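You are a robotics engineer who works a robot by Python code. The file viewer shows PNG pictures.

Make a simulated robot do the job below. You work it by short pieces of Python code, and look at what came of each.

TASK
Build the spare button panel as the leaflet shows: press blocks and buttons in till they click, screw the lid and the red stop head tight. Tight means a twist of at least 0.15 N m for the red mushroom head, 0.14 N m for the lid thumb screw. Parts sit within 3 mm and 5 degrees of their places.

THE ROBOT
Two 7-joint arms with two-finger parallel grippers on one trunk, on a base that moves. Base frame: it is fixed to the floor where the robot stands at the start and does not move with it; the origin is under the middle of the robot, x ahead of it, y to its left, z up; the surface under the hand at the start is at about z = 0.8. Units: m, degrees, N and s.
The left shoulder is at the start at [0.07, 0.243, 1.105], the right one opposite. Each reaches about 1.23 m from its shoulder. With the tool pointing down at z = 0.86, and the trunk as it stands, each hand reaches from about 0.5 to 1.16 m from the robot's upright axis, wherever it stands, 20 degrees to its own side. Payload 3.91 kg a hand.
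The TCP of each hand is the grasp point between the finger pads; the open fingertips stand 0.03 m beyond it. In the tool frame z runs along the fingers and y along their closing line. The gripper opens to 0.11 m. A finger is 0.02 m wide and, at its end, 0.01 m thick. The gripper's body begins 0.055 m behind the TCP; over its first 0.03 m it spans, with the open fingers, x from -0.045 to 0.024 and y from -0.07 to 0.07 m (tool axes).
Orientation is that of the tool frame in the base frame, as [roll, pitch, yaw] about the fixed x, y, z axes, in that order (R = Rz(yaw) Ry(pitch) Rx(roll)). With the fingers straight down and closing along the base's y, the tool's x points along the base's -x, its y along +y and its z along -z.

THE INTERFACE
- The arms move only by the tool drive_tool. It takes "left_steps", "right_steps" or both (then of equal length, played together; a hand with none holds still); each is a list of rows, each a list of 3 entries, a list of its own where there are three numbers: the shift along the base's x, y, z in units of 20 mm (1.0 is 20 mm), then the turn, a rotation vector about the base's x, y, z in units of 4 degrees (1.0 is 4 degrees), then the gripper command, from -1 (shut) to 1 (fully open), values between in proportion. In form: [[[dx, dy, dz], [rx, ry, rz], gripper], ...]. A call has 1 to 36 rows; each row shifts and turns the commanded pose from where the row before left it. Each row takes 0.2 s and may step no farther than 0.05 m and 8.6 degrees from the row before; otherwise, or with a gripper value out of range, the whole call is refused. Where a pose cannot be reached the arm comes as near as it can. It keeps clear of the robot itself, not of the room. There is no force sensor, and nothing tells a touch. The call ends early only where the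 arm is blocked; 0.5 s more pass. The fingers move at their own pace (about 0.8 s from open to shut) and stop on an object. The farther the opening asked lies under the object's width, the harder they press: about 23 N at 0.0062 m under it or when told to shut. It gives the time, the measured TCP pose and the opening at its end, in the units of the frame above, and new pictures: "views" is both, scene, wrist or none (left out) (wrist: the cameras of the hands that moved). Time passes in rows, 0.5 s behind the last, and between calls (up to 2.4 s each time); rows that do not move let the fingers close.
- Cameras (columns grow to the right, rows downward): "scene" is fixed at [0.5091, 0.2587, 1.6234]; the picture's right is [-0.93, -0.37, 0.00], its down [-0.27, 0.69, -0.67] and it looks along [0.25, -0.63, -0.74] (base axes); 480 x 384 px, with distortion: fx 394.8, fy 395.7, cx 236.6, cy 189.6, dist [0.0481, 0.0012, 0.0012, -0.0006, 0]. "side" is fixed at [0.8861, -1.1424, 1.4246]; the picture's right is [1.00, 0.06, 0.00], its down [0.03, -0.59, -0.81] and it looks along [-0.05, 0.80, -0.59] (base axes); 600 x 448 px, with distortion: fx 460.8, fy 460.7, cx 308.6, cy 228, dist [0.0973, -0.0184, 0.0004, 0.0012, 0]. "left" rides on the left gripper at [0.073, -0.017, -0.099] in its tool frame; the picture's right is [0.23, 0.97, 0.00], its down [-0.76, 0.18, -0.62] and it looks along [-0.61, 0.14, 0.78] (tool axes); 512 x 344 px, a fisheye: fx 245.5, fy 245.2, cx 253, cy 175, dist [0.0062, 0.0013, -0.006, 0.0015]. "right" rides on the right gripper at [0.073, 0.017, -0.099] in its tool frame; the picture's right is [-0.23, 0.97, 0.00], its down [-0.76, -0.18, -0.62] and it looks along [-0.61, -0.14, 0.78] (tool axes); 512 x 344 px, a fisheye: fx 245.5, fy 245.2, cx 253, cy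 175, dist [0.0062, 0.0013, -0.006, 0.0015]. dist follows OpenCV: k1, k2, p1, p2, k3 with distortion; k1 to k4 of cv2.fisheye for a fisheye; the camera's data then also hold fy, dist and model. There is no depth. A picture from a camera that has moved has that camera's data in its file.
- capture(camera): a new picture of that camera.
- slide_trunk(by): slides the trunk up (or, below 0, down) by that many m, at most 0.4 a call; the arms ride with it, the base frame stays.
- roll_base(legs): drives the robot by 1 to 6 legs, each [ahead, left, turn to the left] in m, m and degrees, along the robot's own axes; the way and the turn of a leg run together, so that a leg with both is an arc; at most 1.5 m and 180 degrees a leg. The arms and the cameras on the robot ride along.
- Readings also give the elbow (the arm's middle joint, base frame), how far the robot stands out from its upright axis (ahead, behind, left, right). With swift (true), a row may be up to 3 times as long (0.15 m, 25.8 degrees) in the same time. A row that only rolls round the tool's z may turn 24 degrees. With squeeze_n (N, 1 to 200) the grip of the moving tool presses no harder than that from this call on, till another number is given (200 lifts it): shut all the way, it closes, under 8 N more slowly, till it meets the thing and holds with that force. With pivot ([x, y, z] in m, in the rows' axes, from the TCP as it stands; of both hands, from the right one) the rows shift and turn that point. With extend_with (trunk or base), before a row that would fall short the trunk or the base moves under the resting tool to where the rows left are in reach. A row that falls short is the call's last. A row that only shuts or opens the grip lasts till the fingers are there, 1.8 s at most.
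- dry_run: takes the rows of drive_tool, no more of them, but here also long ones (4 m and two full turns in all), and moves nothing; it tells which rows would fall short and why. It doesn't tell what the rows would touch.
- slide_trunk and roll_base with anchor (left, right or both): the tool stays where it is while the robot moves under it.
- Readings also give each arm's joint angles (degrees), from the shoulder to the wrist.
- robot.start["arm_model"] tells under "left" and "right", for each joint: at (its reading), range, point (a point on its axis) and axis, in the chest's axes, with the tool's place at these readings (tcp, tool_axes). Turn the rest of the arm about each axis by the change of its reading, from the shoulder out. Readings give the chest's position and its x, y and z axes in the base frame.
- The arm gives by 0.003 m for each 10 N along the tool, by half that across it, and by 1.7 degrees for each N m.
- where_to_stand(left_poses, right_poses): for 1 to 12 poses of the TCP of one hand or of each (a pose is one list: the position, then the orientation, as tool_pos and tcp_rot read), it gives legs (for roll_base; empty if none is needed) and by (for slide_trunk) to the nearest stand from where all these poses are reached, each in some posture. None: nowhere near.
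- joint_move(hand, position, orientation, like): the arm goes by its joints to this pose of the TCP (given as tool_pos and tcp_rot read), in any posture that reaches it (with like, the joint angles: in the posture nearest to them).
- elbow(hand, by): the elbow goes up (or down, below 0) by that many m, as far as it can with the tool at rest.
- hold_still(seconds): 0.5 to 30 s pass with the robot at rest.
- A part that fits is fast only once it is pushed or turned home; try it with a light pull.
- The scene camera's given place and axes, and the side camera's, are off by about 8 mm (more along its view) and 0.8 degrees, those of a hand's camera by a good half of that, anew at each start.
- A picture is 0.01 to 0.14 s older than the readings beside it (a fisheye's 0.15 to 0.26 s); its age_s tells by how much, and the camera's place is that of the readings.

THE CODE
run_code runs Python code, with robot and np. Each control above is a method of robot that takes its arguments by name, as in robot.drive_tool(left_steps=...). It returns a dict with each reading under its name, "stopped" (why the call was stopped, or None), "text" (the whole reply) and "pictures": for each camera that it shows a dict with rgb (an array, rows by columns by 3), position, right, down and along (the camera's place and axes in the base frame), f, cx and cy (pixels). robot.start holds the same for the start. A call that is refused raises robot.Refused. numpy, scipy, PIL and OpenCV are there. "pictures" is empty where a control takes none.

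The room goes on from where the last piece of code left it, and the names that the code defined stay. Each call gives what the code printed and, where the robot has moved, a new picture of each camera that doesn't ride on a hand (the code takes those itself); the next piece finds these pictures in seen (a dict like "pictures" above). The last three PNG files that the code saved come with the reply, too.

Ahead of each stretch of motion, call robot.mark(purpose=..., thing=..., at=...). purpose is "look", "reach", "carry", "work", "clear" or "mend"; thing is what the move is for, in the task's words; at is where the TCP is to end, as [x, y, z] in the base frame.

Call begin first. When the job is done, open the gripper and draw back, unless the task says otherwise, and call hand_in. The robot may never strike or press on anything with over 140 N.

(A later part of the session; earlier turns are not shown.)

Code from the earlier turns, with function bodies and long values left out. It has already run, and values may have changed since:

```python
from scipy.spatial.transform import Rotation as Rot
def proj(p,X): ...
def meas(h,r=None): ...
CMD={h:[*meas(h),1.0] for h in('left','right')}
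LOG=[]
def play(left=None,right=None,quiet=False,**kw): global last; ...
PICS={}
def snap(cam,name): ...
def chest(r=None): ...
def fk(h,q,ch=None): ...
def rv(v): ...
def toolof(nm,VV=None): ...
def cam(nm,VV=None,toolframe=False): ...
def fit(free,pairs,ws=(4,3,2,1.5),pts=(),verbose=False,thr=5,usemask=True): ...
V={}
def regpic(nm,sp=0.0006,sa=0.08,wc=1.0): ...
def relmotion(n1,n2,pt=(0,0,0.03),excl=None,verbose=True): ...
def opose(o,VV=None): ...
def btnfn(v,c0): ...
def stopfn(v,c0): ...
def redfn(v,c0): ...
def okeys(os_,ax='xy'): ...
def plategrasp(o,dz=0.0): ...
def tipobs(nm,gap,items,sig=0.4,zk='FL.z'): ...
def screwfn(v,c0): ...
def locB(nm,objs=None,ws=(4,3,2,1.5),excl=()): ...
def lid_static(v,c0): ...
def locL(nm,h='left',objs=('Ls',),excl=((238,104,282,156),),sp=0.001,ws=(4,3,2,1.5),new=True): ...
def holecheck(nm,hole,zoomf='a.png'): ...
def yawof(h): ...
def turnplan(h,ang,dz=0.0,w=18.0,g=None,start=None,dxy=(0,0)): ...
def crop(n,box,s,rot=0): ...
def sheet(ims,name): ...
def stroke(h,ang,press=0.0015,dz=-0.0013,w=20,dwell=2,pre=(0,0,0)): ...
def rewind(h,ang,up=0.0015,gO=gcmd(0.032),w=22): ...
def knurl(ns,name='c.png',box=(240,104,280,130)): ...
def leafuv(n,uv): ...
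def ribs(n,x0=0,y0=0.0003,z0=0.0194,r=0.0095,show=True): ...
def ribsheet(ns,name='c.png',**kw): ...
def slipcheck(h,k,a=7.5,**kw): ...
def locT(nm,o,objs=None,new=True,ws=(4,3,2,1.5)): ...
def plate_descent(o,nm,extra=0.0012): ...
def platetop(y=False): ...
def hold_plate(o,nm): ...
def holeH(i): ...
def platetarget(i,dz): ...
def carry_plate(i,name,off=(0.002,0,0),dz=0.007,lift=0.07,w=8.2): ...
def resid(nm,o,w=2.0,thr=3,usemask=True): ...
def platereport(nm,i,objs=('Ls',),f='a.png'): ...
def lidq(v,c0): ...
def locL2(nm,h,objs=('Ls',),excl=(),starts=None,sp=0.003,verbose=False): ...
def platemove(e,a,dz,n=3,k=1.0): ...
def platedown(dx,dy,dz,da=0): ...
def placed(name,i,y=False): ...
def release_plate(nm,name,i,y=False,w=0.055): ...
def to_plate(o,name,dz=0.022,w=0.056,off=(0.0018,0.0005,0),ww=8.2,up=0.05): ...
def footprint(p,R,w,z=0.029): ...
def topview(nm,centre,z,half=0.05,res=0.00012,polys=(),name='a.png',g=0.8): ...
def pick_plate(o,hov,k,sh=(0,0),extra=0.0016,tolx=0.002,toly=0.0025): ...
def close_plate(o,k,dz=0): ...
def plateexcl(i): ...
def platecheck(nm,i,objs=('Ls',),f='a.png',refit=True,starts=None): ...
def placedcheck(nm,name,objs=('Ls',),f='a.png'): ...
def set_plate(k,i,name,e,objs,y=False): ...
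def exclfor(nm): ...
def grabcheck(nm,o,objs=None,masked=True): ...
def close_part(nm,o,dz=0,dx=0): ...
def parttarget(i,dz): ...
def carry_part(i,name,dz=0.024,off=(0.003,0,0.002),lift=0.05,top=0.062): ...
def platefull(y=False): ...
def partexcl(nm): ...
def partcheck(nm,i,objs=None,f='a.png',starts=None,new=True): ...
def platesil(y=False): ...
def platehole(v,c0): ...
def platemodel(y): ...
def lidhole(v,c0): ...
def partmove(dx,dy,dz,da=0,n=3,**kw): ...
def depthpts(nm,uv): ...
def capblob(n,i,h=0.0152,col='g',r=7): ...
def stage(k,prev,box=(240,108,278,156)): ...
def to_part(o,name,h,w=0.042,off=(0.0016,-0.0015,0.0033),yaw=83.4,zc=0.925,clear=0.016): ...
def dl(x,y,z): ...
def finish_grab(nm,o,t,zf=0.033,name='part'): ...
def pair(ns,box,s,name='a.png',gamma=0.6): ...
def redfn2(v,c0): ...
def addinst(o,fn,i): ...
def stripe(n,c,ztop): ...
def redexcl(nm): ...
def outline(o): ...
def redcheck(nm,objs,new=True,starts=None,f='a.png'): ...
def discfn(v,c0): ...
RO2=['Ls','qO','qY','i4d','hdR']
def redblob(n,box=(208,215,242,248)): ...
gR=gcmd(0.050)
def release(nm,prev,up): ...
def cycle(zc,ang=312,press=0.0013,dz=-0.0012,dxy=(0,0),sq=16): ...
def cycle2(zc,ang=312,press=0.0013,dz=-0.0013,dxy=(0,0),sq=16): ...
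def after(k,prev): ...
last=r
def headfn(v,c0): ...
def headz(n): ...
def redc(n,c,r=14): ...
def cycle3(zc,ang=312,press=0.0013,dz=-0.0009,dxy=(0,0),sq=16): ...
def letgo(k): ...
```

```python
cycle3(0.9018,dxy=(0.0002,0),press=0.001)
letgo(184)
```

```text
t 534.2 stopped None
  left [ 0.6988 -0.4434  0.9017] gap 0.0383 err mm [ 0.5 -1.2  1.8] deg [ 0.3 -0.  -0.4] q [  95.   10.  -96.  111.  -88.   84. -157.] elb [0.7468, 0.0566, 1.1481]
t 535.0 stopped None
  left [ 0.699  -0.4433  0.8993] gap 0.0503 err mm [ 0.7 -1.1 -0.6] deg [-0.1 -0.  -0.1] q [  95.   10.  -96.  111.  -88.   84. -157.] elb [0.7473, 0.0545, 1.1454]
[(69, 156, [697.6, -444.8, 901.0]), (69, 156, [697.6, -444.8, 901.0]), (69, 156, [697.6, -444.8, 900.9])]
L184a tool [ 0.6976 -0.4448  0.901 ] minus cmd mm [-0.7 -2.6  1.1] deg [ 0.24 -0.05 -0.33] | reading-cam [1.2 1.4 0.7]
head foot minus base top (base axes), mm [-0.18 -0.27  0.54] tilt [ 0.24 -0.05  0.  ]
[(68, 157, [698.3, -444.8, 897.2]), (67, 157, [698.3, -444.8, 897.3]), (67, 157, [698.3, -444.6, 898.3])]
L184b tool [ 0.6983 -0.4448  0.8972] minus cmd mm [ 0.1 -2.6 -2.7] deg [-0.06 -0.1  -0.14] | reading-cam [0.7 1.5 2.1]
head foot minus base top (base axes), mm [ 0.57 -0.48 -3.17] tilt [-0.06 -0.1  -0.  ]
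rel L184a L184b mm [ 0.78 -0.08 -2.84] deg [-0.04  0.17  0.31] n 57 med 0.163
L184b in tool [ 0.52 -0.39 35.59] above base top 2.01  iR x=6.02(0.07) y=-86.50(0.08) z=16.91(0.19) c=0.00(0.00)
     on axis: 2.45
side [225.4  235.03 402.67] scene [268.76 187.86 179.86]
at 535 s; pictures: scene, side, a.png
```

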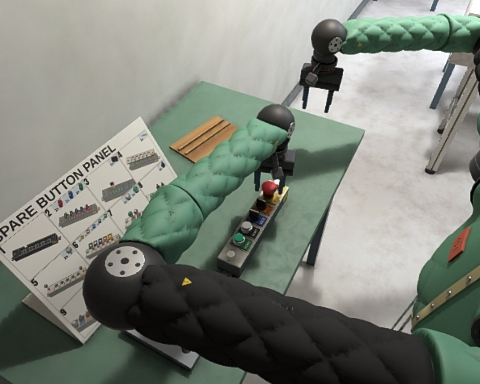

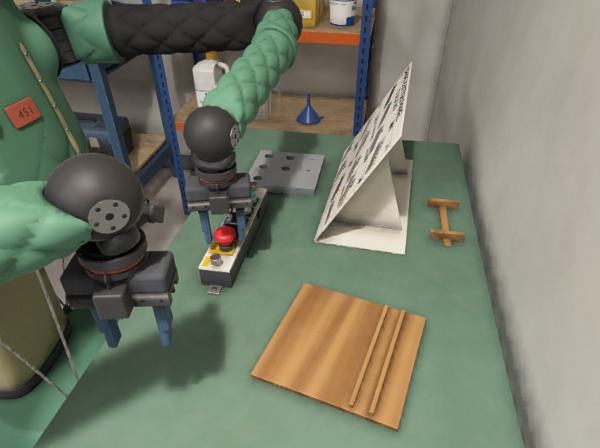

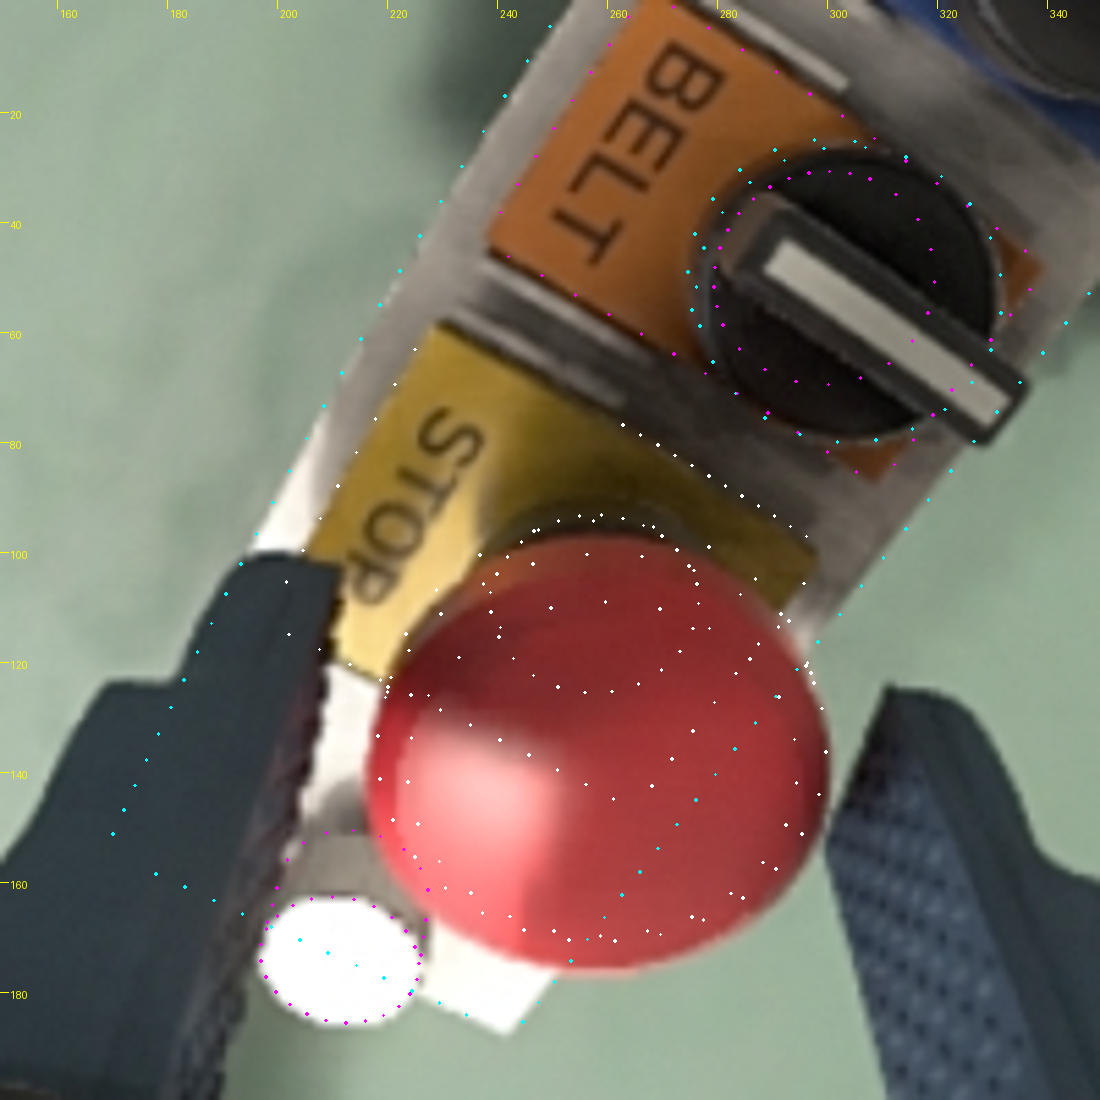

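```python
print(LOG[-1].keys())
import re
def tm(l):
    for k in('t','time','time_s'):
        if k in l: return l[k]
    return re.search(r'(\d+\.\d+) s',l['text']).group(1)
for l in LOG:
    p=np.array(l['left_tool_pos'])
    near=[np.linalg.norm(p[:2]-opose(o)[0][:2])<0.006 and p[2]<0.915 for o in('hdL','hdR','iS')]
    if any(near): print(tm(l),['hdL','hdR','iS'][near.index(True)],np.round(p,4),l['left_tcp_rot'],[l[k] for k in l if 'left' in k and ('open' in k or 'gap' in k)],np.round(l['left_joint angles'],1)[-1])
print(LOG[-1]['text'])
```

```text
dict_keys(['stopped', 'text', 'time_s', 'left_tool_pos', 'left_tcp_rot', 'left_finger_gap', 'left_joint angles', 'left_elbow', 'right_tool_pos', 'right_tcp_rot', 'right_finger_gap', 'right_joint angles', 'right_elbow', "left joints allow a turn about the tool's z of", 'trunk travel left (down, up)', 'robot x, y, heading', 'stands out', 'chest position', 'chest axes'])
190.3 hdL [ 0.7183 -0.2249  0.9145] [-179.6, 0.1, 64.7] [0.0185] 155.4
191.4 hdL [ 0.716  -0.2228  0.9006] [-179.7, 0.0, 64.6] [0.0185] 155.5
192.5 hdL [ 0.7166 -0.2258  0.8934] [-179.7, -0.1, 64.6] [0.0185] 155.6
194.1 hdL [ 0.7164 -0.2235  0.886 ] [179.8, -0.2, 64.9] [0.0185] 155.8
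198.4 hdL [ 0.7183 -0.2237  0.8847] [179.9, 0.3, 104.5] [0.0185] -164.4
202.7 hdL [ 0.7152 -0.2237  0.8846] [-179.9, 0.1, 70.0] [0.0325] 161.0
207.9 hdL [ 0.7163 -0.2236  0.884 ] [180.0, 0.1, 105.0] [0.0189] -164.0
212.3 hdL [ 0.7171 -0.2238  0.8827] [-179.9, 0.1, 69.9] [0.032] 160.9
213.5 hdL [ 0.7166 -0.224   0.8826] [-179.8, 0.0, 70.0] [0.0185] 160.9
214.1 hdL [ 0.7166 -0.224   0.8826] [-179.7, 0.0, 65.0] [0.0185] 155.9
214.6 hdL [ 0.7166 -0.224   0.8826] [-179.9, 0.1, 59.9] [0.0185] 150.8
215.3 hdL [ 0.7166 -0.2241  0.8825] [-179.7, 0.1, 32.3] [0.0185] 123.2
218.8 hdL [ 0.7169 -0.2236  0.8819] [-179.7, 0.2, 112.1] [0.0185] -157.0
219.7 hdL [ 0.7168 -0.2236  0.8819] [179.9, 0.0, 104.5] [0.0185] -164.4
224.1 hdL [ 0.714  -0.2231  0.8832] [180.0, 0.0, 70.1] [0.0319] 161.0
229.1 hdL [ 0.7172 -0.2221  0.8804] [-179.7, 0.1, 112.3] [0.0186] -156.7
229.8 hdL [ 0.7172 -0.2221  0.8804] [-179.8, 0.1, 105.0] [0.0186] -164.0
234.2 hdL [ 0.7154 -0.2229  0.8832] [180.0, 0.1, 70.0] [0.0316] 161.0
239.2 hdL [ 0.7154 -0.2222  0.8827] [179.8, -0.2, 112.7] [0.0185] -156.2
240.0 hdL [ 0.7155 -0.2221  0.8826] [179.8, -0.1, 105.0] [0.0184] -164.0
253.3 hdR [ 0.6862 -0.4877  0.9097] [-180.0, -0.1, 59.9] [0.0186] 162.0
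254.3 hdR [ 0.6873 -0.4876  0.9013] [-180.0, -0.1, 59.9] [0.0186] 161.9
255.6 hdR [ 0.6861 -0.4883  0.8944] [179.9, -0.1, 59.9] [0.0186] 162.2
256.9 hdR [ 0.6868 -0.4888  0.8846] [179.9, -0.1, 59.9] [0.0186] 162.2
260.9 hdR [ 0.6879 -0.488   0.8832] [179.9, 0.2, 95.2] [0.0186] -161.9
265.0 hdR [ 0.6878 -0.4876  0.8834] [-179.7, 0.2, 60.4] [0.0328] 162.5
270.0 hdR [ 0.6874 -0.4883  0.8838] [179.9, -0.2, 95.2] [0.0184] -161.8
274.4 hdR [ 0.6865 -0.4882  0.8847] [180.0, 0.0, 60.4] [0.0318] 162.6
279.4 hdR [ 0.6878 -0.4877  0.8831] [-180.0, 0.3, 95.3] [0.0188] -161.7
283.8 hdR [ 0.6886 -0.4861  0.8844] [-179.7, -0.1, 60.1] [0.0317] 162.3
288.8 hdR [ 0.6876 -0.4883  0.8826] [179.9, 0.1, 102.4] [0.0188] -154.8
289.5 hdR [ 0.6876 -0.4883  0.8826] [179.8, 0.1, 94.9] [0.0188] -162.1
294.2 hdR [ 0.6878 -0.4877  0.8812] [-179.8, 0.1, 60.2] [0.0317] 162.5
298.4 hdR [ 0.6869 -0.4872  0.8828] [-180.0, 0.1, -165.1] [0.0185] -62.0
299.1 hdR [ 0.6864 -0.4872  0.8829] [-179.9, 0.0, -172.3] [0.0186] -69.3
451.4 iS [ 0.6998 -0.4416  0.897 ] [179.9, 0.0, -95.8] [0.0276] 4.8
452.3 iS [ 0.6969 -0.4409  0.8955] [179.9, 0.0, -95.8] [0.0276] 5.1
453.8 iS [ 0.6982 -0.4411  0.8888] [179.9, 0.0, -95.8] [0.0276] 5.0
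455.7 iS [ 0.6984 -0.4416  0.883 ] [179.8, -0.1, -95.8] [0.0278] 4.8
457.4 iS [ 0.6983 -0.4416  0.883 ] [179.8, 0.0, -95.8] [0.0278] 5.1
458.2 iS [ 0.6976 -0.4428  0.8839] [179.8, 0.1, -95.8] [0.0539] 5.0
470.3 iS [ 0.6978 -0.4412  0.9102] [179.9, 0.0, 52.1] [0.0385] 151.9
471.6 iS [ 0.6978 -0.4413  0.9099] [179.9, -0.1, 52.1] [0.0385] 151.9
475.7 iS [ 0.6976 -0.4419  0.9088] [-179.8, 0.0, 102.4] [0.0383] -156.8
476.6 iS [ 0.6968 -0.4424  0.9084] [-180.0, -0.1, 102.4] [0.0494] -156.7
480.5 iS [ 0.698  -0.4424  0.9066] [-180.0, 0.4, 54.2] [0.0494] 153.8
485.6 iS [ 0.6974 -0.4427  0.9078] [179.7, 0.0, 101.9] [0.0385] -157.0
489.6 iS [ 0.6966 -0.4424  0.9058] [-179.9, -0.2, 54.4] [0.0496] 154.4
494.4 iS [ 0.6979 -0.4433  0.9049] [-179.9, 0.2, 102.3] [0.0388] -156.8
495.7 iS [ 0.6979 -0.4426  0.9028] [-179.8, 0.0, 102.4] [0.0498] -156.7
499.6 iS [ 0.698  -0.4427  0.9026] [-180.0, 0.1, 54.2] [0.0498] 154.1
504.9 iS [ 0.6977 -0.4413  0.9029] [179.8, -0.1, 102.0] [0.039] -156.8
505.7 iS [ 0.6961 -0.4426  0.9012] [-179.9, -0.1, 102.0] [0.0501] -156.9
509.3 iS [ 0.6979 -0.4431  0.9026] [180.0, 0.1, 54.5] [0.0501] 154.4
514.7 iS [ 0.6972 -0.4432  0.9002] [180.0, -0.2, 102.0] [0.039] -157.0
515.5 iS [ 0.6979 -0.4429  0.8991] [179.9, 0.1, 102.0] [0.0496] -157.0
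519.4 iS [ 0.6979 -0.4418  0.9028] [-179.9, 0.0, 54.3] [0.0496] 154.0
524.5 iS [ 0.6976 -0.4419  0.9026] [179.9, 0.1, 102.1] [0.0384] -156.9
525.3 iS [ 0.697  -0.443   0.9004] [180.0, 0.0, 102.1] [0.0504] -156.8
528.9 iS [ 0.6985 -0.4436  0.9016] [-180.0, 0.3, 54.1] [0.0504] 154.0
534.2 iS [ 0.6988 -0.4434  0.9017] [179.9, -0.3, 101.6] [0.0383] -157.3
535.0 iS [ 0.699  -0.4433  0.8993] [180.0, 0.1, 101.9] [0.0503] -157.0
time_s: 535.0
left_tool_pos: [0.699, -0.4433, 0.8993]
left_tcp_rot: [180.0, 0.1, 101.9]
left_finger_gap: 0.0503
left_joint angles: [94.8, 9.9, -95.6, 110.9, -87.9, 83.7, -157.0]
left_elbow: [0.7473, 0.0545, 1.1454]
right_tool_pos: [0.658, -0.7461, 0.9691]
right_tcp_rot: [179.9, -0.2, 94.9]
right_finger_gap: 0.0548
right_joint angles: [99.2, 90.0, -91.4, 128.7, -85.5, 95.9, -56.4]
right_elbow: [0.2363, -1.0227, 1.1133]
left joints allow a turn about the tool's z of: [10.0, -330.0]
trunk travel left (down, up): [-0.55, 0.39]
robot x, y, heading: [0.1394, -0.2361, -0.3]
stands out: [0.689, 0.27, 0.369, 0.872]
chest position: [0.1461, -0.2426, 1.1042]
chest axes: [[0.9999, -0.0071, -0.0076], [0.0072, 1.0, 0.0048], [0.0075, -0.0048, 1.0]]
at 535 s; pictures: none, as the robot has not moved
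```

```python
import linecache
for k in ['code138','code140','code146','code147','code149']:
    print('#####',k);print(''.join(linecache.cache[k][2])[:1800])
for n in ['L84a','L84b','L85a','L85b','L86a','L86b']: pass
ribsheet(['L84a','L84b','L85a','L85b','L86a','L86b'],'c.png',x0=-0.001,z0=0.018)
ribsheet(['L96a','L96b','L97a','L97b'],'b.png',x0=0,z0=0.018)
sheet([crop(n,(215,75,305,170),4) for n in('L85r','L85b','L86r','L86b')],'a.png')
```

```text
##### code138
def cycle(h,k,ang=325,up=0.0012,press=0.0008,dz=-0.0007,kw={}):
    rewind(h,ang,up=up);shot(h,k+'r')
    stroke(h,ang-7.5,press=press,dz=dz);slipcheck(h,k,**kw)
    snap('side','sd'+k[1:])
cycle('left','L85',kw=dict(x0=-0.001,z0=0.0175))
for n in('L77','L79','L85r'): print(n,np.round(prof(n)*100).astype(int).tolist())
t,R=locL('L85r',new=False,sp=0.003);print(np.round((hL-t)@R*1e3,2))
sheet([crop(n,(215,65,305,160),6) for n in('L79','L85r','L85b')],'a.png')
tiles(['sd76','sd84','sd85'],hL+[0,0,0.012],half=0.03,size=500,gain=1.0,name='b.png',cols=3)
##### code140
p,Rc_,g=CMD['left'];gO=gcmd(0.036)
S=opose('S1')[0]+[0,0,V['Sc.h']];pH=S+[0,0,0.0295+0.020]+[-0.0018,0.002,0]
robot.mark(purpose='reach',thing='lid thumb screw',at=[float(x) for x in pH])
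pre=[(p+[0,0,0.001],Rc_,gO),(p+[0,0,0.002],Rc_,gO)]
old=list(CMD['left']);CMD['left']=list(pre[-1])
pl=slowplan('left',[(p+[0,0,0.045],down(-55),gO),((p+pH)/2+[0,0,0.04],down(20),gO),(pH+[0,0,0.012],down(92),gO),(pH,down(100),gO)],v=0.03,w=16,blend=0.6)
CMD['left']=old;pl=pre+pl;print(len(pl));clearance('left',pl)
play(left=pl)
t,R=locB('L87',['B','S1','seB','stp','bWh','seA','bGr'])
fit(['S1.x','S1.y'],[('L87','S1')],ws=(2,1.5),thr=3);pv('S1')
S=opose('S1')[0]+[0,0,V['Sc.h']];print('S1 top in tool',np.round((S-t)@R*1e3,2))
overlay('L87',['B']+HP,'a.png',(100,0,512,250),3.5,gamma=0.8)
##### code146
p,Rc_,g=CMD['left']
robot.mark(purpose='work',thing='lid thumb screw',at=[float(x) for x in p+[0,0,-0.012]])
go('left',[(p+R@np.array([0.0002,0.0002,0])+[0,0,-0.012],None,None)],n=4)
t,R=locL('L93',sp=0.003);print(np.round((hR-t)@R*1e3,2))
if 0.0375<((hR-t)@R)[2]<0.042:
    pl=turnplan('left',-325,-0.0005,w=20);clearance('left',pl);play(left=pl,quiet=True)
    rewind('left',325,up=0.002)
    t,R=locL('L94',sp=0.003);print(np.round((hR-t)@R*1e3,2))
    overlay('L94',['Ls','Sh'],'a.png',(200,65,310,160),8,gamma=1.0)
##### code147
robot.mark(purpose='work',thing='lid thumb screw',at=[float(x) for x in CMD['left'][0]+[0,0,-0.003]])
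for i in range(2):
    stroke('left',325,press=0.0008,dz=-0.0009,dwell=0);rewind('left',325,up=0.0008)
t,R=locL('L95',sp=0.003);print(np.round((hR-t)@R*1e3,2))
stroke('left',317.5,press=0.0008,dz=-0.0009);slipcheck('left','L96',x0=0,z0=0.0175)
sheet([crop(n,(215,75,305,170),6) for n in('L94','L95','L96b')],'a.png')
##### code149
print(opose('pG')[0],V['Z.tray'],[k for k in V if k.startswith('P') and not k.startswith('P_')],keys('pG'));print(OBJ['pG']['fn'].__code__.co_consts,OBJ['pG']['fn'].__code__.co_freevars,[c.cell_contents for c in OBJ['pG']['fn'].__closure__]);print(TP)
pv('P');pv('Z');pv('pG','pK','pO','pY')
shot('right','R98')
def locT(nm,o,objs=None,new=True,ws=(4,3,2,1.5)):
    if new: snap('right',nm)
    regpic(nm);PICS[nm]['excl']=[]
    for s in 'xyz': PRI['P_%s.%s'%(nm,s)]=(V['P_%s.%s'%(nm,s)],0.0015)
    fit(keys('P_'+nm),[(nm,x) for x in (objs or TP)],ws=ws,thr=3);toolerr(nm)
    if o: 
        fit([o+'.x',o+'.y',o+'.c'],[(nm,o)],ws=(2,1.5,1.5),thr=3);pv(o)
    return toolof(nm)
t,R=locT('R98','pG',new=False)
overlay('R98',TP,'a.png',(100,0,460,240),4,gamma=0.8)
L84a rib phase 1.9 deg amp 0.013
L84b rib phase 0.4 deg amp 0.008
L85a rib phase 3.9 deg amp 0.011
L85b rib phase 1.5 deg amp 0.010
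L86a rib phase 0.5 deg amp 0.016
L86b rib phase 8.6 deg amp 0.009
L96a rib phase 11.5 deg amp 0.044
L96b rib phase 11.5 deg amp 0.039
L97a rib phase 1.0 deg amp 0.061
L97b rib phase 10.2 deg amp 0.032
at 535 s; pictures: c.png, b.png, a.png
```

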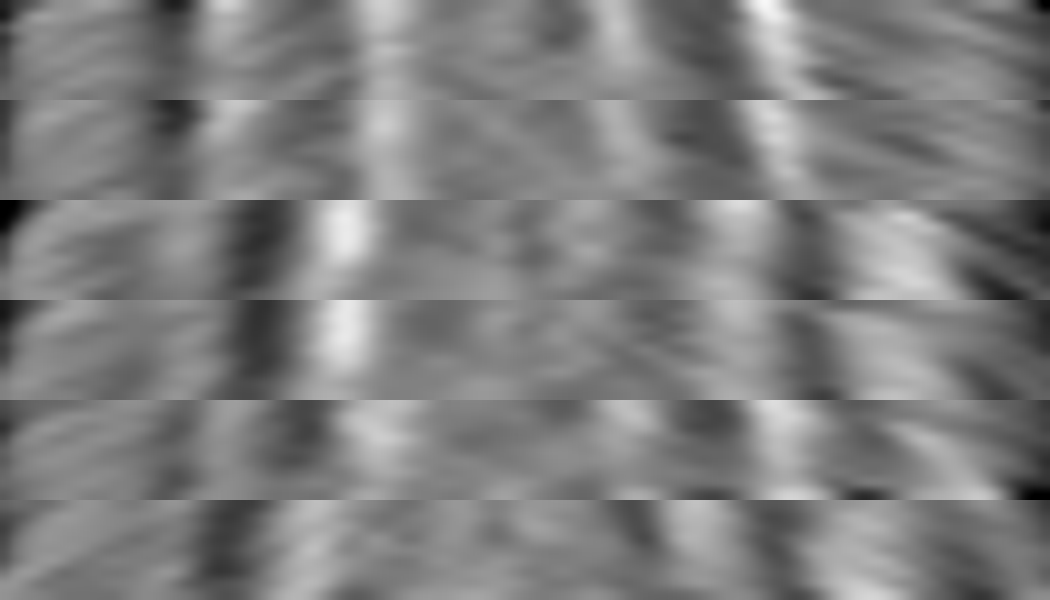

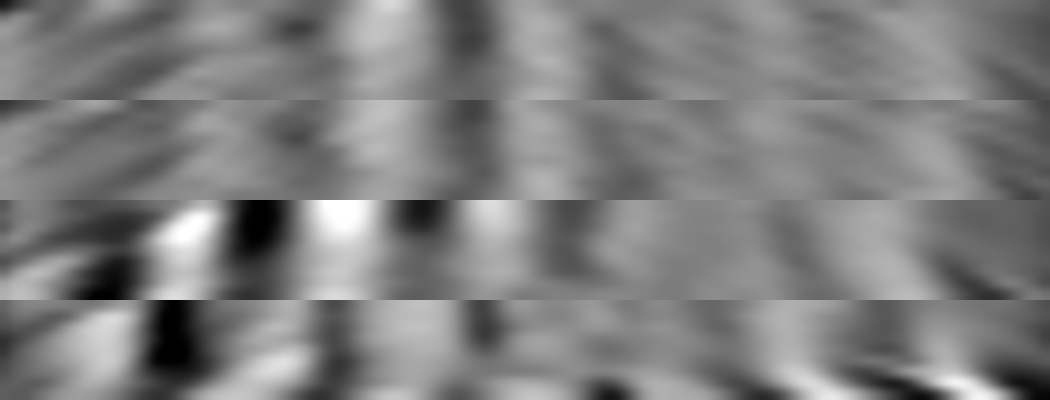

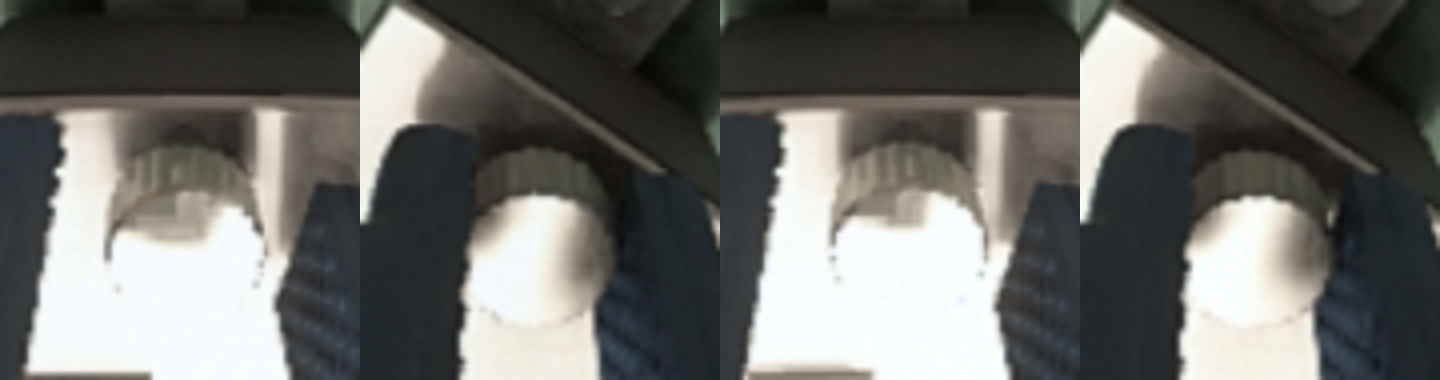

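```python
from scipy.ndimage import map_coordinates, gaussian_filter1d
def outline_r(n,zh=None):
    ex=PICS[n].get('excl');PICS[n]['excl']=[]
    t,R=toolof(n);tL,RL=opose('Ls')
    V['iR.x']=0.006;V['iR.y']=-0.0862;V['iR.z']=0.0149+(zh if zh is not None else 0.003)
    fit(['iR.x','iR.y','iR.z'],[(n,'iR')],ws=(4,3,2,1.5),thr=2,usemask=False);PICS[n]['excl']=ex
    c0=opose('iR')[0];c=cam(n);a=PICS[n]['rgb'].astype(float);lin=(a/255)**2.2
    G_=lin[...,1]+lin[...,2]
    ph=np.arange(0,360,0.75);out=[]
    cp=c['position']-c0;az=np.degrees(np.arctan2(cp[1],cp[0]))
    rs=np.arange(-0.0014,0.00141,0.00005)
    for f in ph:
        d=np.cos(np.radians(f-az));h=V['Rd.h1'] if d>0.35 else V['Rd.h']
        u=np.array([np.cos(np.radians(f)),np.sin(np.radians(f)),0])
        U=proj(c,c0+[0,0,h]+(0.02+rs)[:,None]*u)
        v=map_coordinates(a[...,1],[U[:,1],U[:,0]],order=3);g=np.abs(np.gradient(v));w=np.maximum(0,g-0.4*g.max())
        out.append(((w*rs).sum()/w.sum()*1e3,abs(v[-1]-v[0]),(f-az+180)%360-180))
    return ph,np.array(out)
OUT={n:outline_r(n,z) for n,z in(('L175',0.006),('L180',0.004),('L181b',0.0033),('L182b',0.0026),('L183b',0.002),('L184b',0.002))}
def spec(n,Ns):
    ph,o=OUT[n];m=(np.abs(o[:,2])>85)&(o[:,1]>25);r=o[:,0].copy()
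    order=np.argsort((o[:,2])%360);rr=r[order];mm=m[order].astype(float);pp=ph[order]
    hp=(rr-gaussian_filter1d(rr*mm,8)/np.maximum(gaussian_filter1d(mm,8),1e-3))*mm;hp=np.clip(hp,-0.15,0.15)
    return np.array([(hp*np.exp(-1j*N*np.radians(pp))).sum()/mm.sum()*2 for N in Ns]),mm.sum()
Ns=np.arange(16,73,4)
print(Ns)
for n in OUT:
    s,k=spec(n,Ns);print(n,int(k),np.round(np.abs(s)*1e3).astype(int))
pair(['L182b','L183b','L184b'],(212,88,308,184),5.5,'a.png',gamma=0.8)
```

```text
[16 20 24 28 32 36 40 44 48 52 56 60 64 68 72]
L175 220 [17 25 29  7 28 47 17 23 13 19 12 15  8 16 13]
L180 207 [46 28 19  4 11 13 18 27 27  8  8  5 11 14 18]
L181b 200 [26 26 28 27 13 18 12 40 12 10 25 16  4  6  4]
L182b 191 [49 36 27 15 16 13 25 29  7 14 20  6 11 14  8]
L183b 198 [15 51 32 21 32  6 17 10 25 26  7  2  9 17 16]
L184b 209 [18  6 23 29  3 10  6  4 16 16  4  4  9 10 13]
at 535 s; pictures: a.png
```

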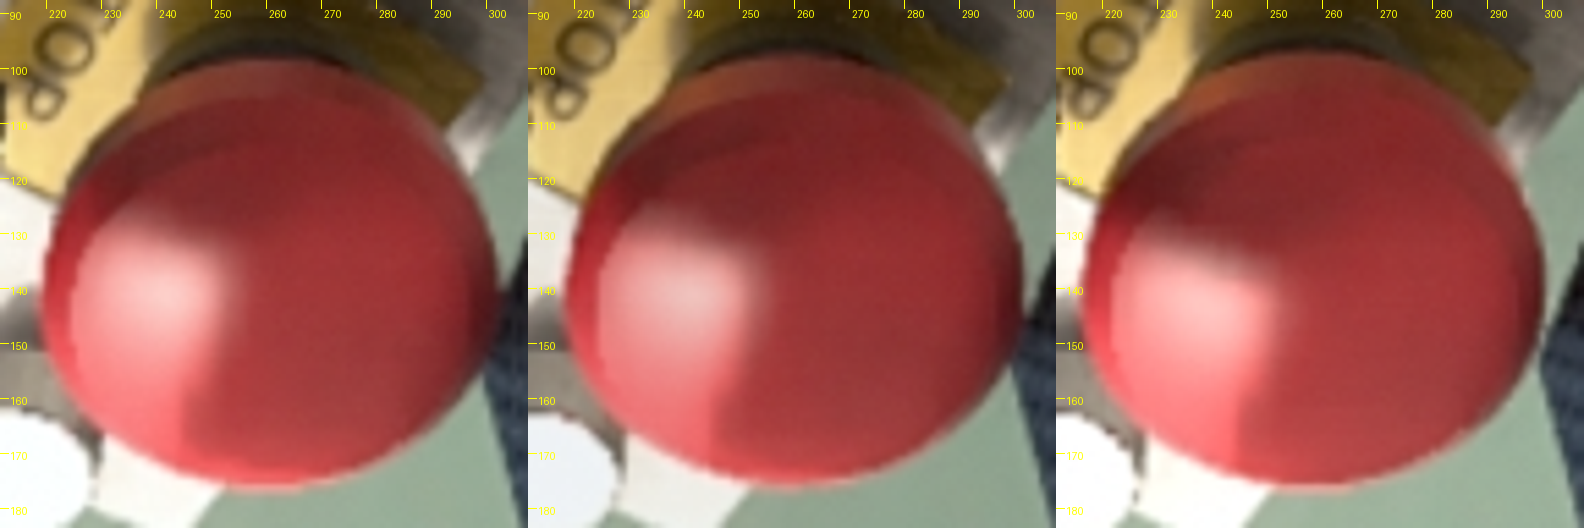

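```python
S_=['sd175','sd180','sd181b','sd182b','sd183b','sd184b'];C_=['sc175','sc180','sc181b','sc182b','sc183b','sc184b']
def normd(n,ref):
    a=(PICS[n]['rgb'].astype(float)/255)**2.2;b=(PICS[ref]['rgb'].astype(float)/255)**2.2
    reg=(slice(300,400),slice(230,420)) if n[1]=='d' else (slice(120,175),slice(170,250))
    return a*(b[reg].mean((0,1))/a[reg].mean((0,1)))
def edges(n,ref,cols,r0,r1,rm):
    a=normd(n,ref)**(1/2.2)*255;r=(a[...,0]-0.5*(a[...,1]+a[...,2]))[r0:r1,cols[0]:cols[1]].mean(1);y=np.arange(r0,r1)
    k=rm-r0;up=r[:k];lo=r[k:]
    return r
for n in S_:
    r=edges(n,S_[0],(221,229),221,250,234);print(n,np.round(r).astype(int).tolist())
for n in C_:
    r=edges(n,C_[0],(265,271),176,200,187);print(n,np.round(r).astype(int).tolist())
pair(S_,(208,218,242,256),7.5,'a.png',gamma=0.8);pair(C_,(254,174,286,206),8,'b.png',gamma=0.7)
```

```text
sd175 [-7, 0, 17, 48, 83, 108, 121, 129, 134, 138, 143, 150, 154, 149, 139, 135, 145, 155, 153, 137, 116, 96, 72, 42, 19, 9, 7, 9, 14]
sd180 [-7, -4, 5, 26, 59, 90, 108, 118, 123, 127, 130, 133, 139, 144, 143, 136, 140, 151, 158, 152, 136, 117, 97, 70, 36, 14, 8, 9, 13]
sd181b [-7, -5, 0, 13, 40, 74, 97, 107, 110, 113, 116, 120, 126, 134, 138, 135, 136, 144, 154, 153, 139, 120, 102, 78, 46, 20, 9, 8, 13]
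sd182b [-7, -4, -1, 8, 33, 65, 91, 104, 110, 114, 117, 121, 126, 135, 142, 142, 138, 144, 153, 155, 147, 132, 116, 94, 62, 30, 12, 8, 11]
sd183b [-6, -4, -1, 7, 28, 60, 87, 101, 108, 113, 117, 122, 127, 137, 147, 148, 141, 143, 151, 155, 148, 132, 114, 94, 64, 32, 14, 9, 13]
sd184b [-7, -5, -2, 5, 26, 58, 88, 104, 111, 116, 120, 124, 128, 137, 147, 148, 141, 141, 149, 154, 148, 133, 115, 95, 66, 34, 14, 9, 12]
sc175 [-13, -12, -4, 22, 62, 92, 102, 101, 98, 94, 88, 81, 76, 72, 67, 59, 47, 31, 17, 9, 7, 10, 14, 20]
sc180 [-15, -14, -11, 4, 36, 73, 95, 100, 99, 96, 90, 83, 77, 73, 68, 62, 54, 43, 29, 15, 9, 9, 13, 18]
sc181b [-15, -15, -13, -3, 23, 61, 87, 95, 95, 92, 87, 83, 79, 74, 67, 60, 52, 45, 32, 20, 11, 11, 13, 19]
sc182b [-16, -16, -14, -4, 22, 62, 92, 101, 100, 96, 89, 84, 80, 75, 71, 64, 56, 45, 32, 19, 10, 9, 12, 18]
sc183b [-16, -16, -14, -6, 16, 54, 86, 100, 100, 97, 91, 85, 79, 75, 71, 65, 58, 48, 35, 21, 10, 10, 13, 19]
sc184b [-16, -16, -15, -6, 18, 57, 88, 100, 100, 96, 89, 83, 79, 75, 71, 65, 57, 48, 35, 21, 12, 10, 13, 18]
at 535 s; pictures: a.png, b.png
```

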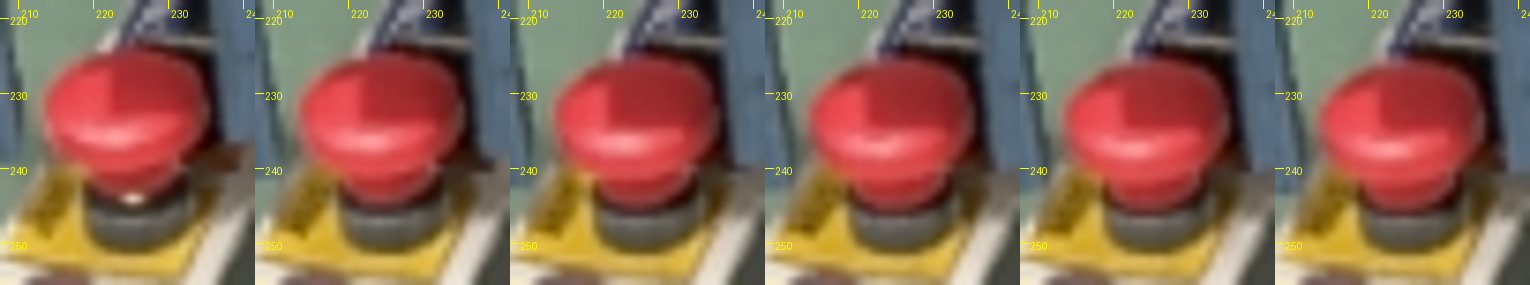

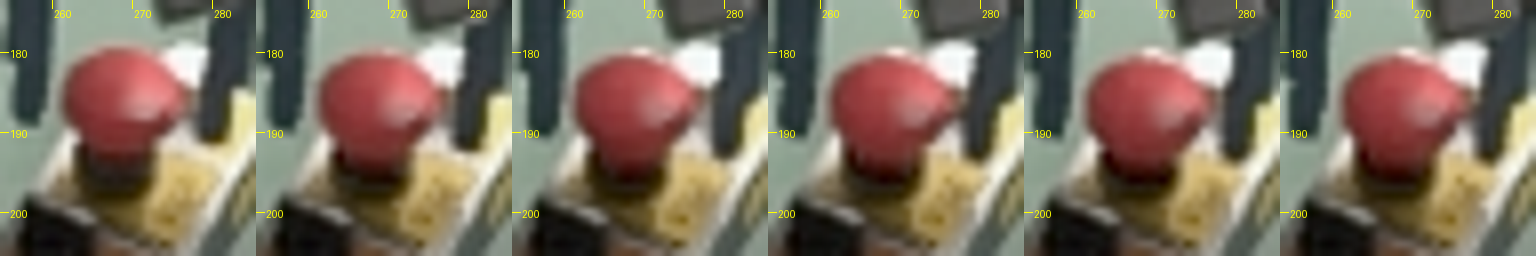

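```python
def give(l,h='left'):
    p,R,pts=fk(h,l[h+'_joint angles'],chest(l));pm,Rm=meas(h,l)
    return (pm-p)*1e3,Rot.from_matrix(Rm@R.T).as_rotvec(degrees=True)
for l in LOG:
    p=np.array(l['left_tool_pos'])
    near=[np.linalg.norm(p[:2]-opose(o)[0][:2])<0.006 and p[2]<0.93 for o in('hdL','hdR','iS')]
    if any(near):
        d,a=give(l);print(l['time_s'],['hdL','hdR','iS'][near.index(True)],'gap',l['left_finger_gap'],'yaw',l['left_tcp_rot'][2],'give mm',np.round(d,1),'deg',np.round(a,2))
```

```text
190.3 hdL gap 0.0185 yaw 64.7 give mm [ 8.1 -2.6 -7.3] deg [0.24 0.59 0.06]
191.4 hdL gap 0.0185 yaw 64.6 give mm [ 8.5 -2.4 -6.8] deg [0.22 0.45 0.09]
192.5 hdL gap 0.0185 yaw 64.6 give mm [ 8.  -3.6 -7.1] deg [0.37 0.44 0.01]
194.1 hdL gap 0.0185 yaw 64.9 give mm [ 6.7 -2.7 -6. ] deg [0.38 0.38 0.06]
198.4 hdL gap 0.0185 yaw 104.5 give mm [ 9.1 -3.6 -6.5] deg [ 0.19  0.59 -0.14]
202.7 hdL gap 0.0325 yaw 70.0 give mm [ 6.2 -4.7 -5.9] deg [0.02 0.55 0.04]
207.9 hdL gap 0.0189 yaw 105.0 give mm [ 6.2 -3.4 -6.1] deg [0.26 0.69 0.07]
212.3 hdL gap 0.032 yaw 69.9 give mm [ 9.2 -2.6 -6.1] deg [ 0.12  0.45 -0.03]
213.5 hdL gap 0.0185 yaw 70.0 give mm [ 7.7 -3.3 -6. ] deg [ 0.15  0.39 -0.03]
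214.1 hdL gap 0.0185 yaw 65.0 give mm [ 8.2 -2.4 -6. ] deg [0.21 0.48 0.07]
214.6 hdL gap 0.0185 yaw 59.9 give mm [ 7.6 -3.  -6. ] deg [ 0.14  0.4  -0.02]
215.3 hdL gap 0.0185 yaw 32.3 give mm [ 7.3 -3.2 -6. ] deg [ 0.33  0.63 -0.02]
218.8 hdL gap 0.0185 yaw 112.1 give mm [ 7.2 -2.9 -5.4] deg [0.06 0.63 0.07]
219.7 hdL gap 0.0185 yaw 104.5 give mm [ 6.7 -2.9 -5.9] deg [ 0.3   0.53 -0.03]
224.1 hdL gap 0.0319 yaw 70.1 give mm [ 5.7 -3.2 -5.7] deg [0.21 0.55 0.18]
229.1 hdL gap 0.0186 yaw 112.3 give mm [ 7.3 -1.6 -7.4] deg [ 0.09  0.56 -0.06]
229.8 hdL gap 0.0186 yaw 105.0 give mm [ 8.5 -1.4 -6.3] deg [ 0.04  0.45 -0.06]
234.2 hdL gap 0.0316 yaw 70.0 give mm [ 6.9 -3.7 -6.2] deg [ 0.27  0.57 -0.02]
239.2 hdL gap 0.0185 yaw 112.7 give mm [ 7.3 -2.8 -5.3] deg [ 0.17  0.42 -0.01]
240.0 hdL gap 0.0184 yaw 105.0 give mm [ 6.1 -2.8 -6.2] deg [0.23 0.67 0.03]
253.3 hdR gap 0.0186 yaw 59.9 give mm [ 8.6 -2.  -7.4] deg [0.29 0.48 0.01]
254.3 hdR gap 0.0186 yaw 59.9 give mm [ 7.5 -2.1 -6.5] deg [0.25 0.56 0.05]
255.6 hdR gap 0.0186 yaw 59.9 give mm [ 7.2 -3.3 -6.2] deg [0.28 0.5  0.01]
256.9 hdR gap 0.0186 yaw 59.9 give mm [ 6.7 -3.5 -7.9] deg [ 0.32  0.51 -0.04]
260.9 hdR gap 0.0186 yaw 95.2 give mm [ 9.1 -2.5 -7.1] deg [0.22 0.55 0.05]
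265.0 hdR gap 0.0328 yaw 60.4 give mm [ 8.1 -2.3 -8.1] deg [0.2  0.68 0.05]
270.0 hdR gap 0.0184 yaw 95.2 give mm [ 9.4 -2.7 -5.5] deg [0.25 0.61 0.06]
274.4 hdR gap 0.0318 yaw 60.4 give mm [ 7.6 -3.3 -5.1] deg [0.29 0.43 0.  ]
279.4 hdR gap 0.0188 yaw 95.3 give mm [ 9.4 -2.9 -6.5] deg [0.17 0.52 0.  ]
283.8 hdR gap 0.0317 yaw 60.1 give mm [ 8.9 -2.6 -6.4] deg [ 0.21  0.66 -0.  ]
288.8 hdR gap 0.0188 yaw 102.4 give mm [ 8.5 -2.9 -6.5] deg [0.3  0.5  0.09]
289.5 hdR gap 0.0188 yaw 94.9 give mm [ 9.2 -3.1 -4.3] deg [ 0.15  0.38 -0.05]
294.2 hdR gap 0.0317 yaw 60.2 give mm [ 9.6 -3.7 -5.5] deg [ 0.24  0.56 -0.05]
298.4 hdR gap 0.0185 yaw -165.1 give mm [ 7.4 -2.2 -6. ] deg [ 0.15  0.45 -0.16]
299.1 hdR gap 0.0186 yaw -172.3 give mm [ 6.6 -2.3 -6.3] deg [ 0.15  0.56 -0.13]
451.4 iS gap 0.0276 yaw -95.8 give mm [ 7.  -3.5 -6.8] deg [ 0.16  0.43 -0.  ]
452.3 iS gap 0.0276 yaw -95.8 give mm [ 5.7 -3.1 -6.5] deg [ 0.18  0.46 -0.09]
453.8 iS gap 0.0276 yaw -95.8 give mm [ 5.8 -3.2 -4.5] deg [ 0.1   0.44 -0.05]
455.7 iS gap 0.0278 yaw -95.8 give mm [ 7.5 -3.8 -4.9] deg [ 0.13  0.55 -0.03]
457.4 iS gap 0.0278 yaw -95.8 give mm [ 9.  -3.2 -5.8] deg [ 0.17  0.51 -0.02]
458.2 iS gap 0.0539 yaw -95.8 give mm [ 9.2 -3.3 -6.2] deg [0.23 0.38 0.06]
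468.6 iS gap 0.0385 yaw 52.2 give mm [ 7.  -2.3 -5.8] deg [0.12 0.48 0.  ]
470.3 iS gap 0.0385 yaw 52.1 give mm [ 8.6 -2.3 -6. ] deg [ 0.1   0.49 -0.  ]
471.6 iS gap 0.0385 yaw 52.1 give mm [ 9.4 -1.4 -5.9] deg [ 0.23  0.52 -0.06]
475.7 iS gap 0.0383 yaw 102.4 give mm [ 7.6 -2.2 -7.5] deg [0.18 0.7  0.06]
476.6 iS gap 0.0494 yaw 102.4 give mm [ 7.6 -3.3 -7.6] deg [0.2  0.41 0.04]
480.5 iS gap 0.0494 yaw 54.2 give mm [ 7.9 -3.  -8.2] deg [0.15 0.61 0.02]
485.6 iS gap 0.0385 yaw 101.9 give mm [ 7.9 -2.5 -4.8] deg [0.24 0.54 0.01]
489.6 iS gap 0.0496 yaw 54.4 give mm [ 8.5 -1.6 -6.4] deg [ 0.25  0.59 -0.01]
494.4 iS gap 0.0388 yaw 102.3 give mm [ 7.7 -4.  -7.8] deg [0.08 0.54 0.07]
495.7 iS gap 0.0498 yaw 102.4 give mm [ 7.9 -2.4 -9.9] deg [0.22 0.59 0.06]
499.6 iS gap 0.0498 yaw 54.2 give mm [ 7.9 -3.3 -9.2] deg [ 0.29  0.5  -0.03]
504.9 iS gap 0.039 yaw 102.0 give mm [ 8.5 -1.1 -5.3] deg [ 0.17  0.65 -0.04]
505.7 iS gap 0.0501 yaw 102.0 give mm [ 8.3 -2.1 -5.2] deg [0.17 0.53 0.03]
509.3 iS gap 0.0501 yaw 54.5 give mm [ 8.2 -4.4 -5.9] deg [0.32 0.47 0.13]
514.7 iS gap 0.039 yaw 102.0 give mm [ 6.9 -3.6 -7.4] deg [ 0.13  0.56 -0.05]
515.5 iS gap 0.0496 yaw 102.0 give mm [ 8.2 -4.1 -6.7] deg [0.2  0.46 0.08]
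519.4 iS gap 0.0496 yaw 54.3 give mm [ 8.5 -2.  -6.6] deg [0.22 0.45 0.11]
524.5 iS gap 0.0384 yaw 102.1 give mm [ 8.2 -2.5 -6.4] deg [0.3  0.49 0.01]
525.3 iS gap 0.0504 yaw 102.1 give mm [ 8.2 -3.3 -6.6] deg [0.29 0.58 0.01]
528.9 iS gap 0.0504 yaw 54.1 give mm [ 9.8 -2.8 -7.3] deg [ 0.11  0.56 -0.01]
534.2 iS gap 0.0383 yaw 101.6 give mm [ 9.9 -3.2 -5.6] deg [ 0.27  0.55 -0.02]
535.0 iS gap 0.0503 yaw 101.9 give mm [ 9.6 -4.  -6. ] deg [0.1  0.65 0.01]
at 535 s; pictures: none, as the robot has not moved
```

```python
p,Rc_,g=CMD['left']
robot.mark(purpose='work',thing='red mushroom head',at=[float(p[0]),float(p[1]),0.901])
pl=[(p+[0,0,0.002*k],Rc_@rv([0,0,-45*k]),gR) for k in(0.17,0.5,0.83,1)]
pl+=[pl[-1]];pl+=[(pl[-1][0],pl[-1][1],-1)]*4
play(left=pl,squeeze_n=16)
def avgsnap(nm,n=4):
    A=[]
    for i in range(n): A.append(snap('left',nm)['rgb'].astype(float))
    print('grain',np.std(A[0]-A[1]).round(2));PICS[nm]['rgb']=np.mean(A,0).round().astype(np.uint8);PICS[nm]['f32']=np.mean(A,0);regpic(nm)
avgsnap('L185');snap('side','sd185')
e,a=redcheck('L185',RO2,new=False);headz('L185')
```

```text
t 537.7 stopped None
  left [ 0.697  -0.4429  0.9023] gap 0.0384 err mm [-1.3 -0.7  0.4] deg [ 0.1  0.  -0. ] q [  96.   10.  -96.  111.  -87.   83. -112.] elb [0.7475, 0.056, 1.157]
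grain 4.59
[(115, 207, [697.3, -444.5, 899.8]), (114, 208, [697.3, -444.5, 899.7]), (114, 208, [697.3, -444.5, 899.8])]
L185 tool [ 0.6973 -0.4445  0.8998] minus cmd mm [-1.  -2.3 -2.1] deg [ 0.09 -0.03  0.05] | reading-cam [-0.3  1.6  2.5]
head foot minus base top (base axes), mm [-0.76 -0.09 -0.65] tilt [ 0.09 -0.03 -0.  ]
L185 in tool [-0.94  0.19 38.08] above base top 2.03  iR x=6.32(0.10) y=-86.87(0.05) z=16.93(0.20) c=0.00(0.00)
     on axis: 2.19
at 538 s; pictures: scene, side, a.png
```

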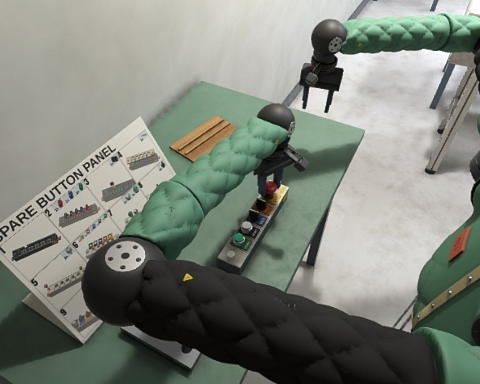

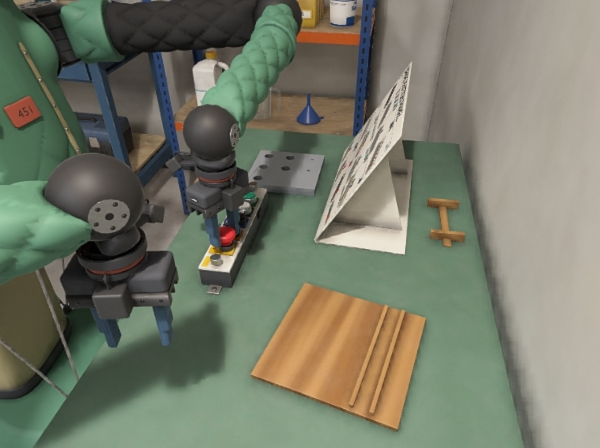

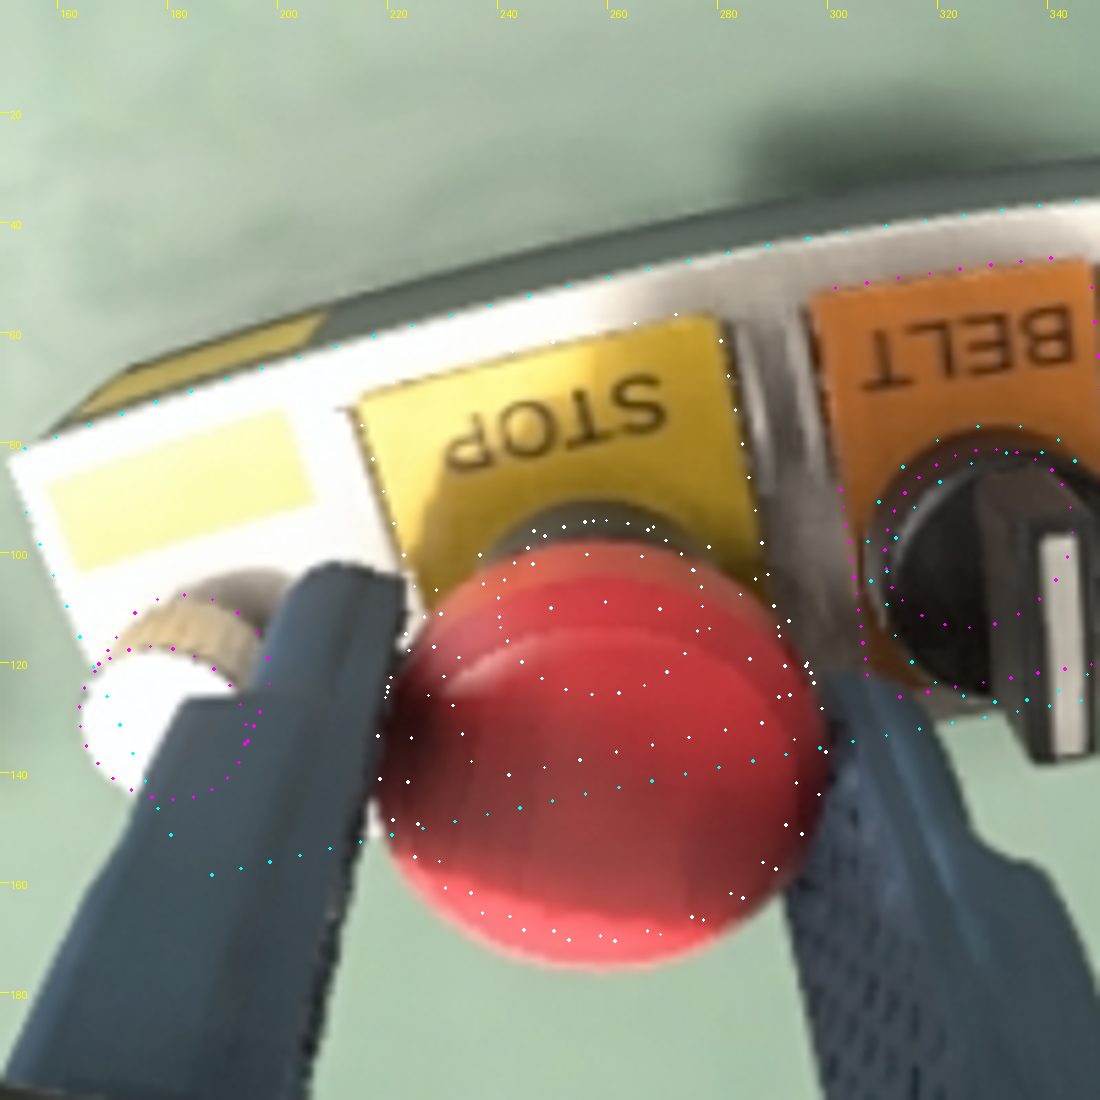

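```python
p,Rc_,g=CMD['left']
def twist(ang,dx,n=4):
    p,Rc_,g=CMD['left'];Re=Rc_@rv([0,0,ang]);d=Re@np.array([dx,0,0]);d[2]=0
    ks_=np.array([0.2,0.5,0.8,1.0]) if n==4 else np.linspace(0,1,n+1)[1:]
    pl=[(p+d*k,Rc_@rv([0,0,ang*k]),g) for k in ks_];play(left=pl+[pl[-1]]*3)
def lowedge(n):
    a=PICS[n].get('f32',PICS[n]['rgb'].astype(float));lin=(a/255)**2.2;out=[]
    for x in range(240,278):
        v=lin[160:186,x,1]-lin[160:186,x,0];bg=v[-4:].mean();g_=np.diff(v);k=np.argmax(g_);lo=max(0,k-3)
        w=np.maximum(g_[lo:k+4],0);out.append(160.5+lo+(w*np.arange(len(w))).sum()/w.sum())
    return np.array(out)
twist(20,-0.0009)
avgsnap('L186');e,a=redcheck('L186',RO2,new=False);headz('L186')
e0,e1=lowedge('L185'),lowedge('L186');print(e0.mean().round(2),e1.mean().round(2),np.round(e1-e0,2))
pair(['L185','L186'],(208,85,310,185),7,'b.png',gamma=0.8)
```

```text
t 539.2 stopped None
  left [ 0.6972 -0.443   0.9023] gap 0.0384 err mm [-1.6 -0.1  0.4] deg [ 0.3 -0.   0.2] q [  95.   10.  -96.  111.  -87.   84. -132.] elb [0.7446, 0.052, 1.153]
grain 1.08
[(97, 172, [697.3, -444.6, 900.3]), (96, 172, [697.3, -444.5, 900.5]), (96, 172, [697.3, -444.6, 900.5])]
L186 tool [ 0.6973 -0.4446  0.9003] minus cmd mm [-1.5 -1.7 -1.6] deg [ 0.23 -0.08  0.1 ] | reading-cam [-0.1  1.6  2. ]
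head foot minus base top (base axes), mm [-0.57 -0.04 -0.11] tilt [ 0.23 -0.08  0.  ]
L186 in tool [-0.97  0.16 38.01] above base top 2.66  iR x=6.27(0.09) y=-87.18(0.07) z=17.56(0.20) c=0.00(0.00)
     on axis: 3.22
174.47 174.43 [-0.23 -0.08 -0.32 -0.1  -0.11 -0.05 -0.04 -0.06 -0.09 -0.29 -0.11 -0.06
 -0.04 -0.05 -0.03 -0.06 -0.06 -0.05 -0.1  -0.09 -0.09 -0.07 -0.05 -0.04
 -0.04 -0.05 -0.08 -0.05  0.04  0.11  0.18  0.14  0.14  0.1   0.18  0.19
  0.05  0.04]
at 539 s; pictures: scene, side, a.png, b.png
```

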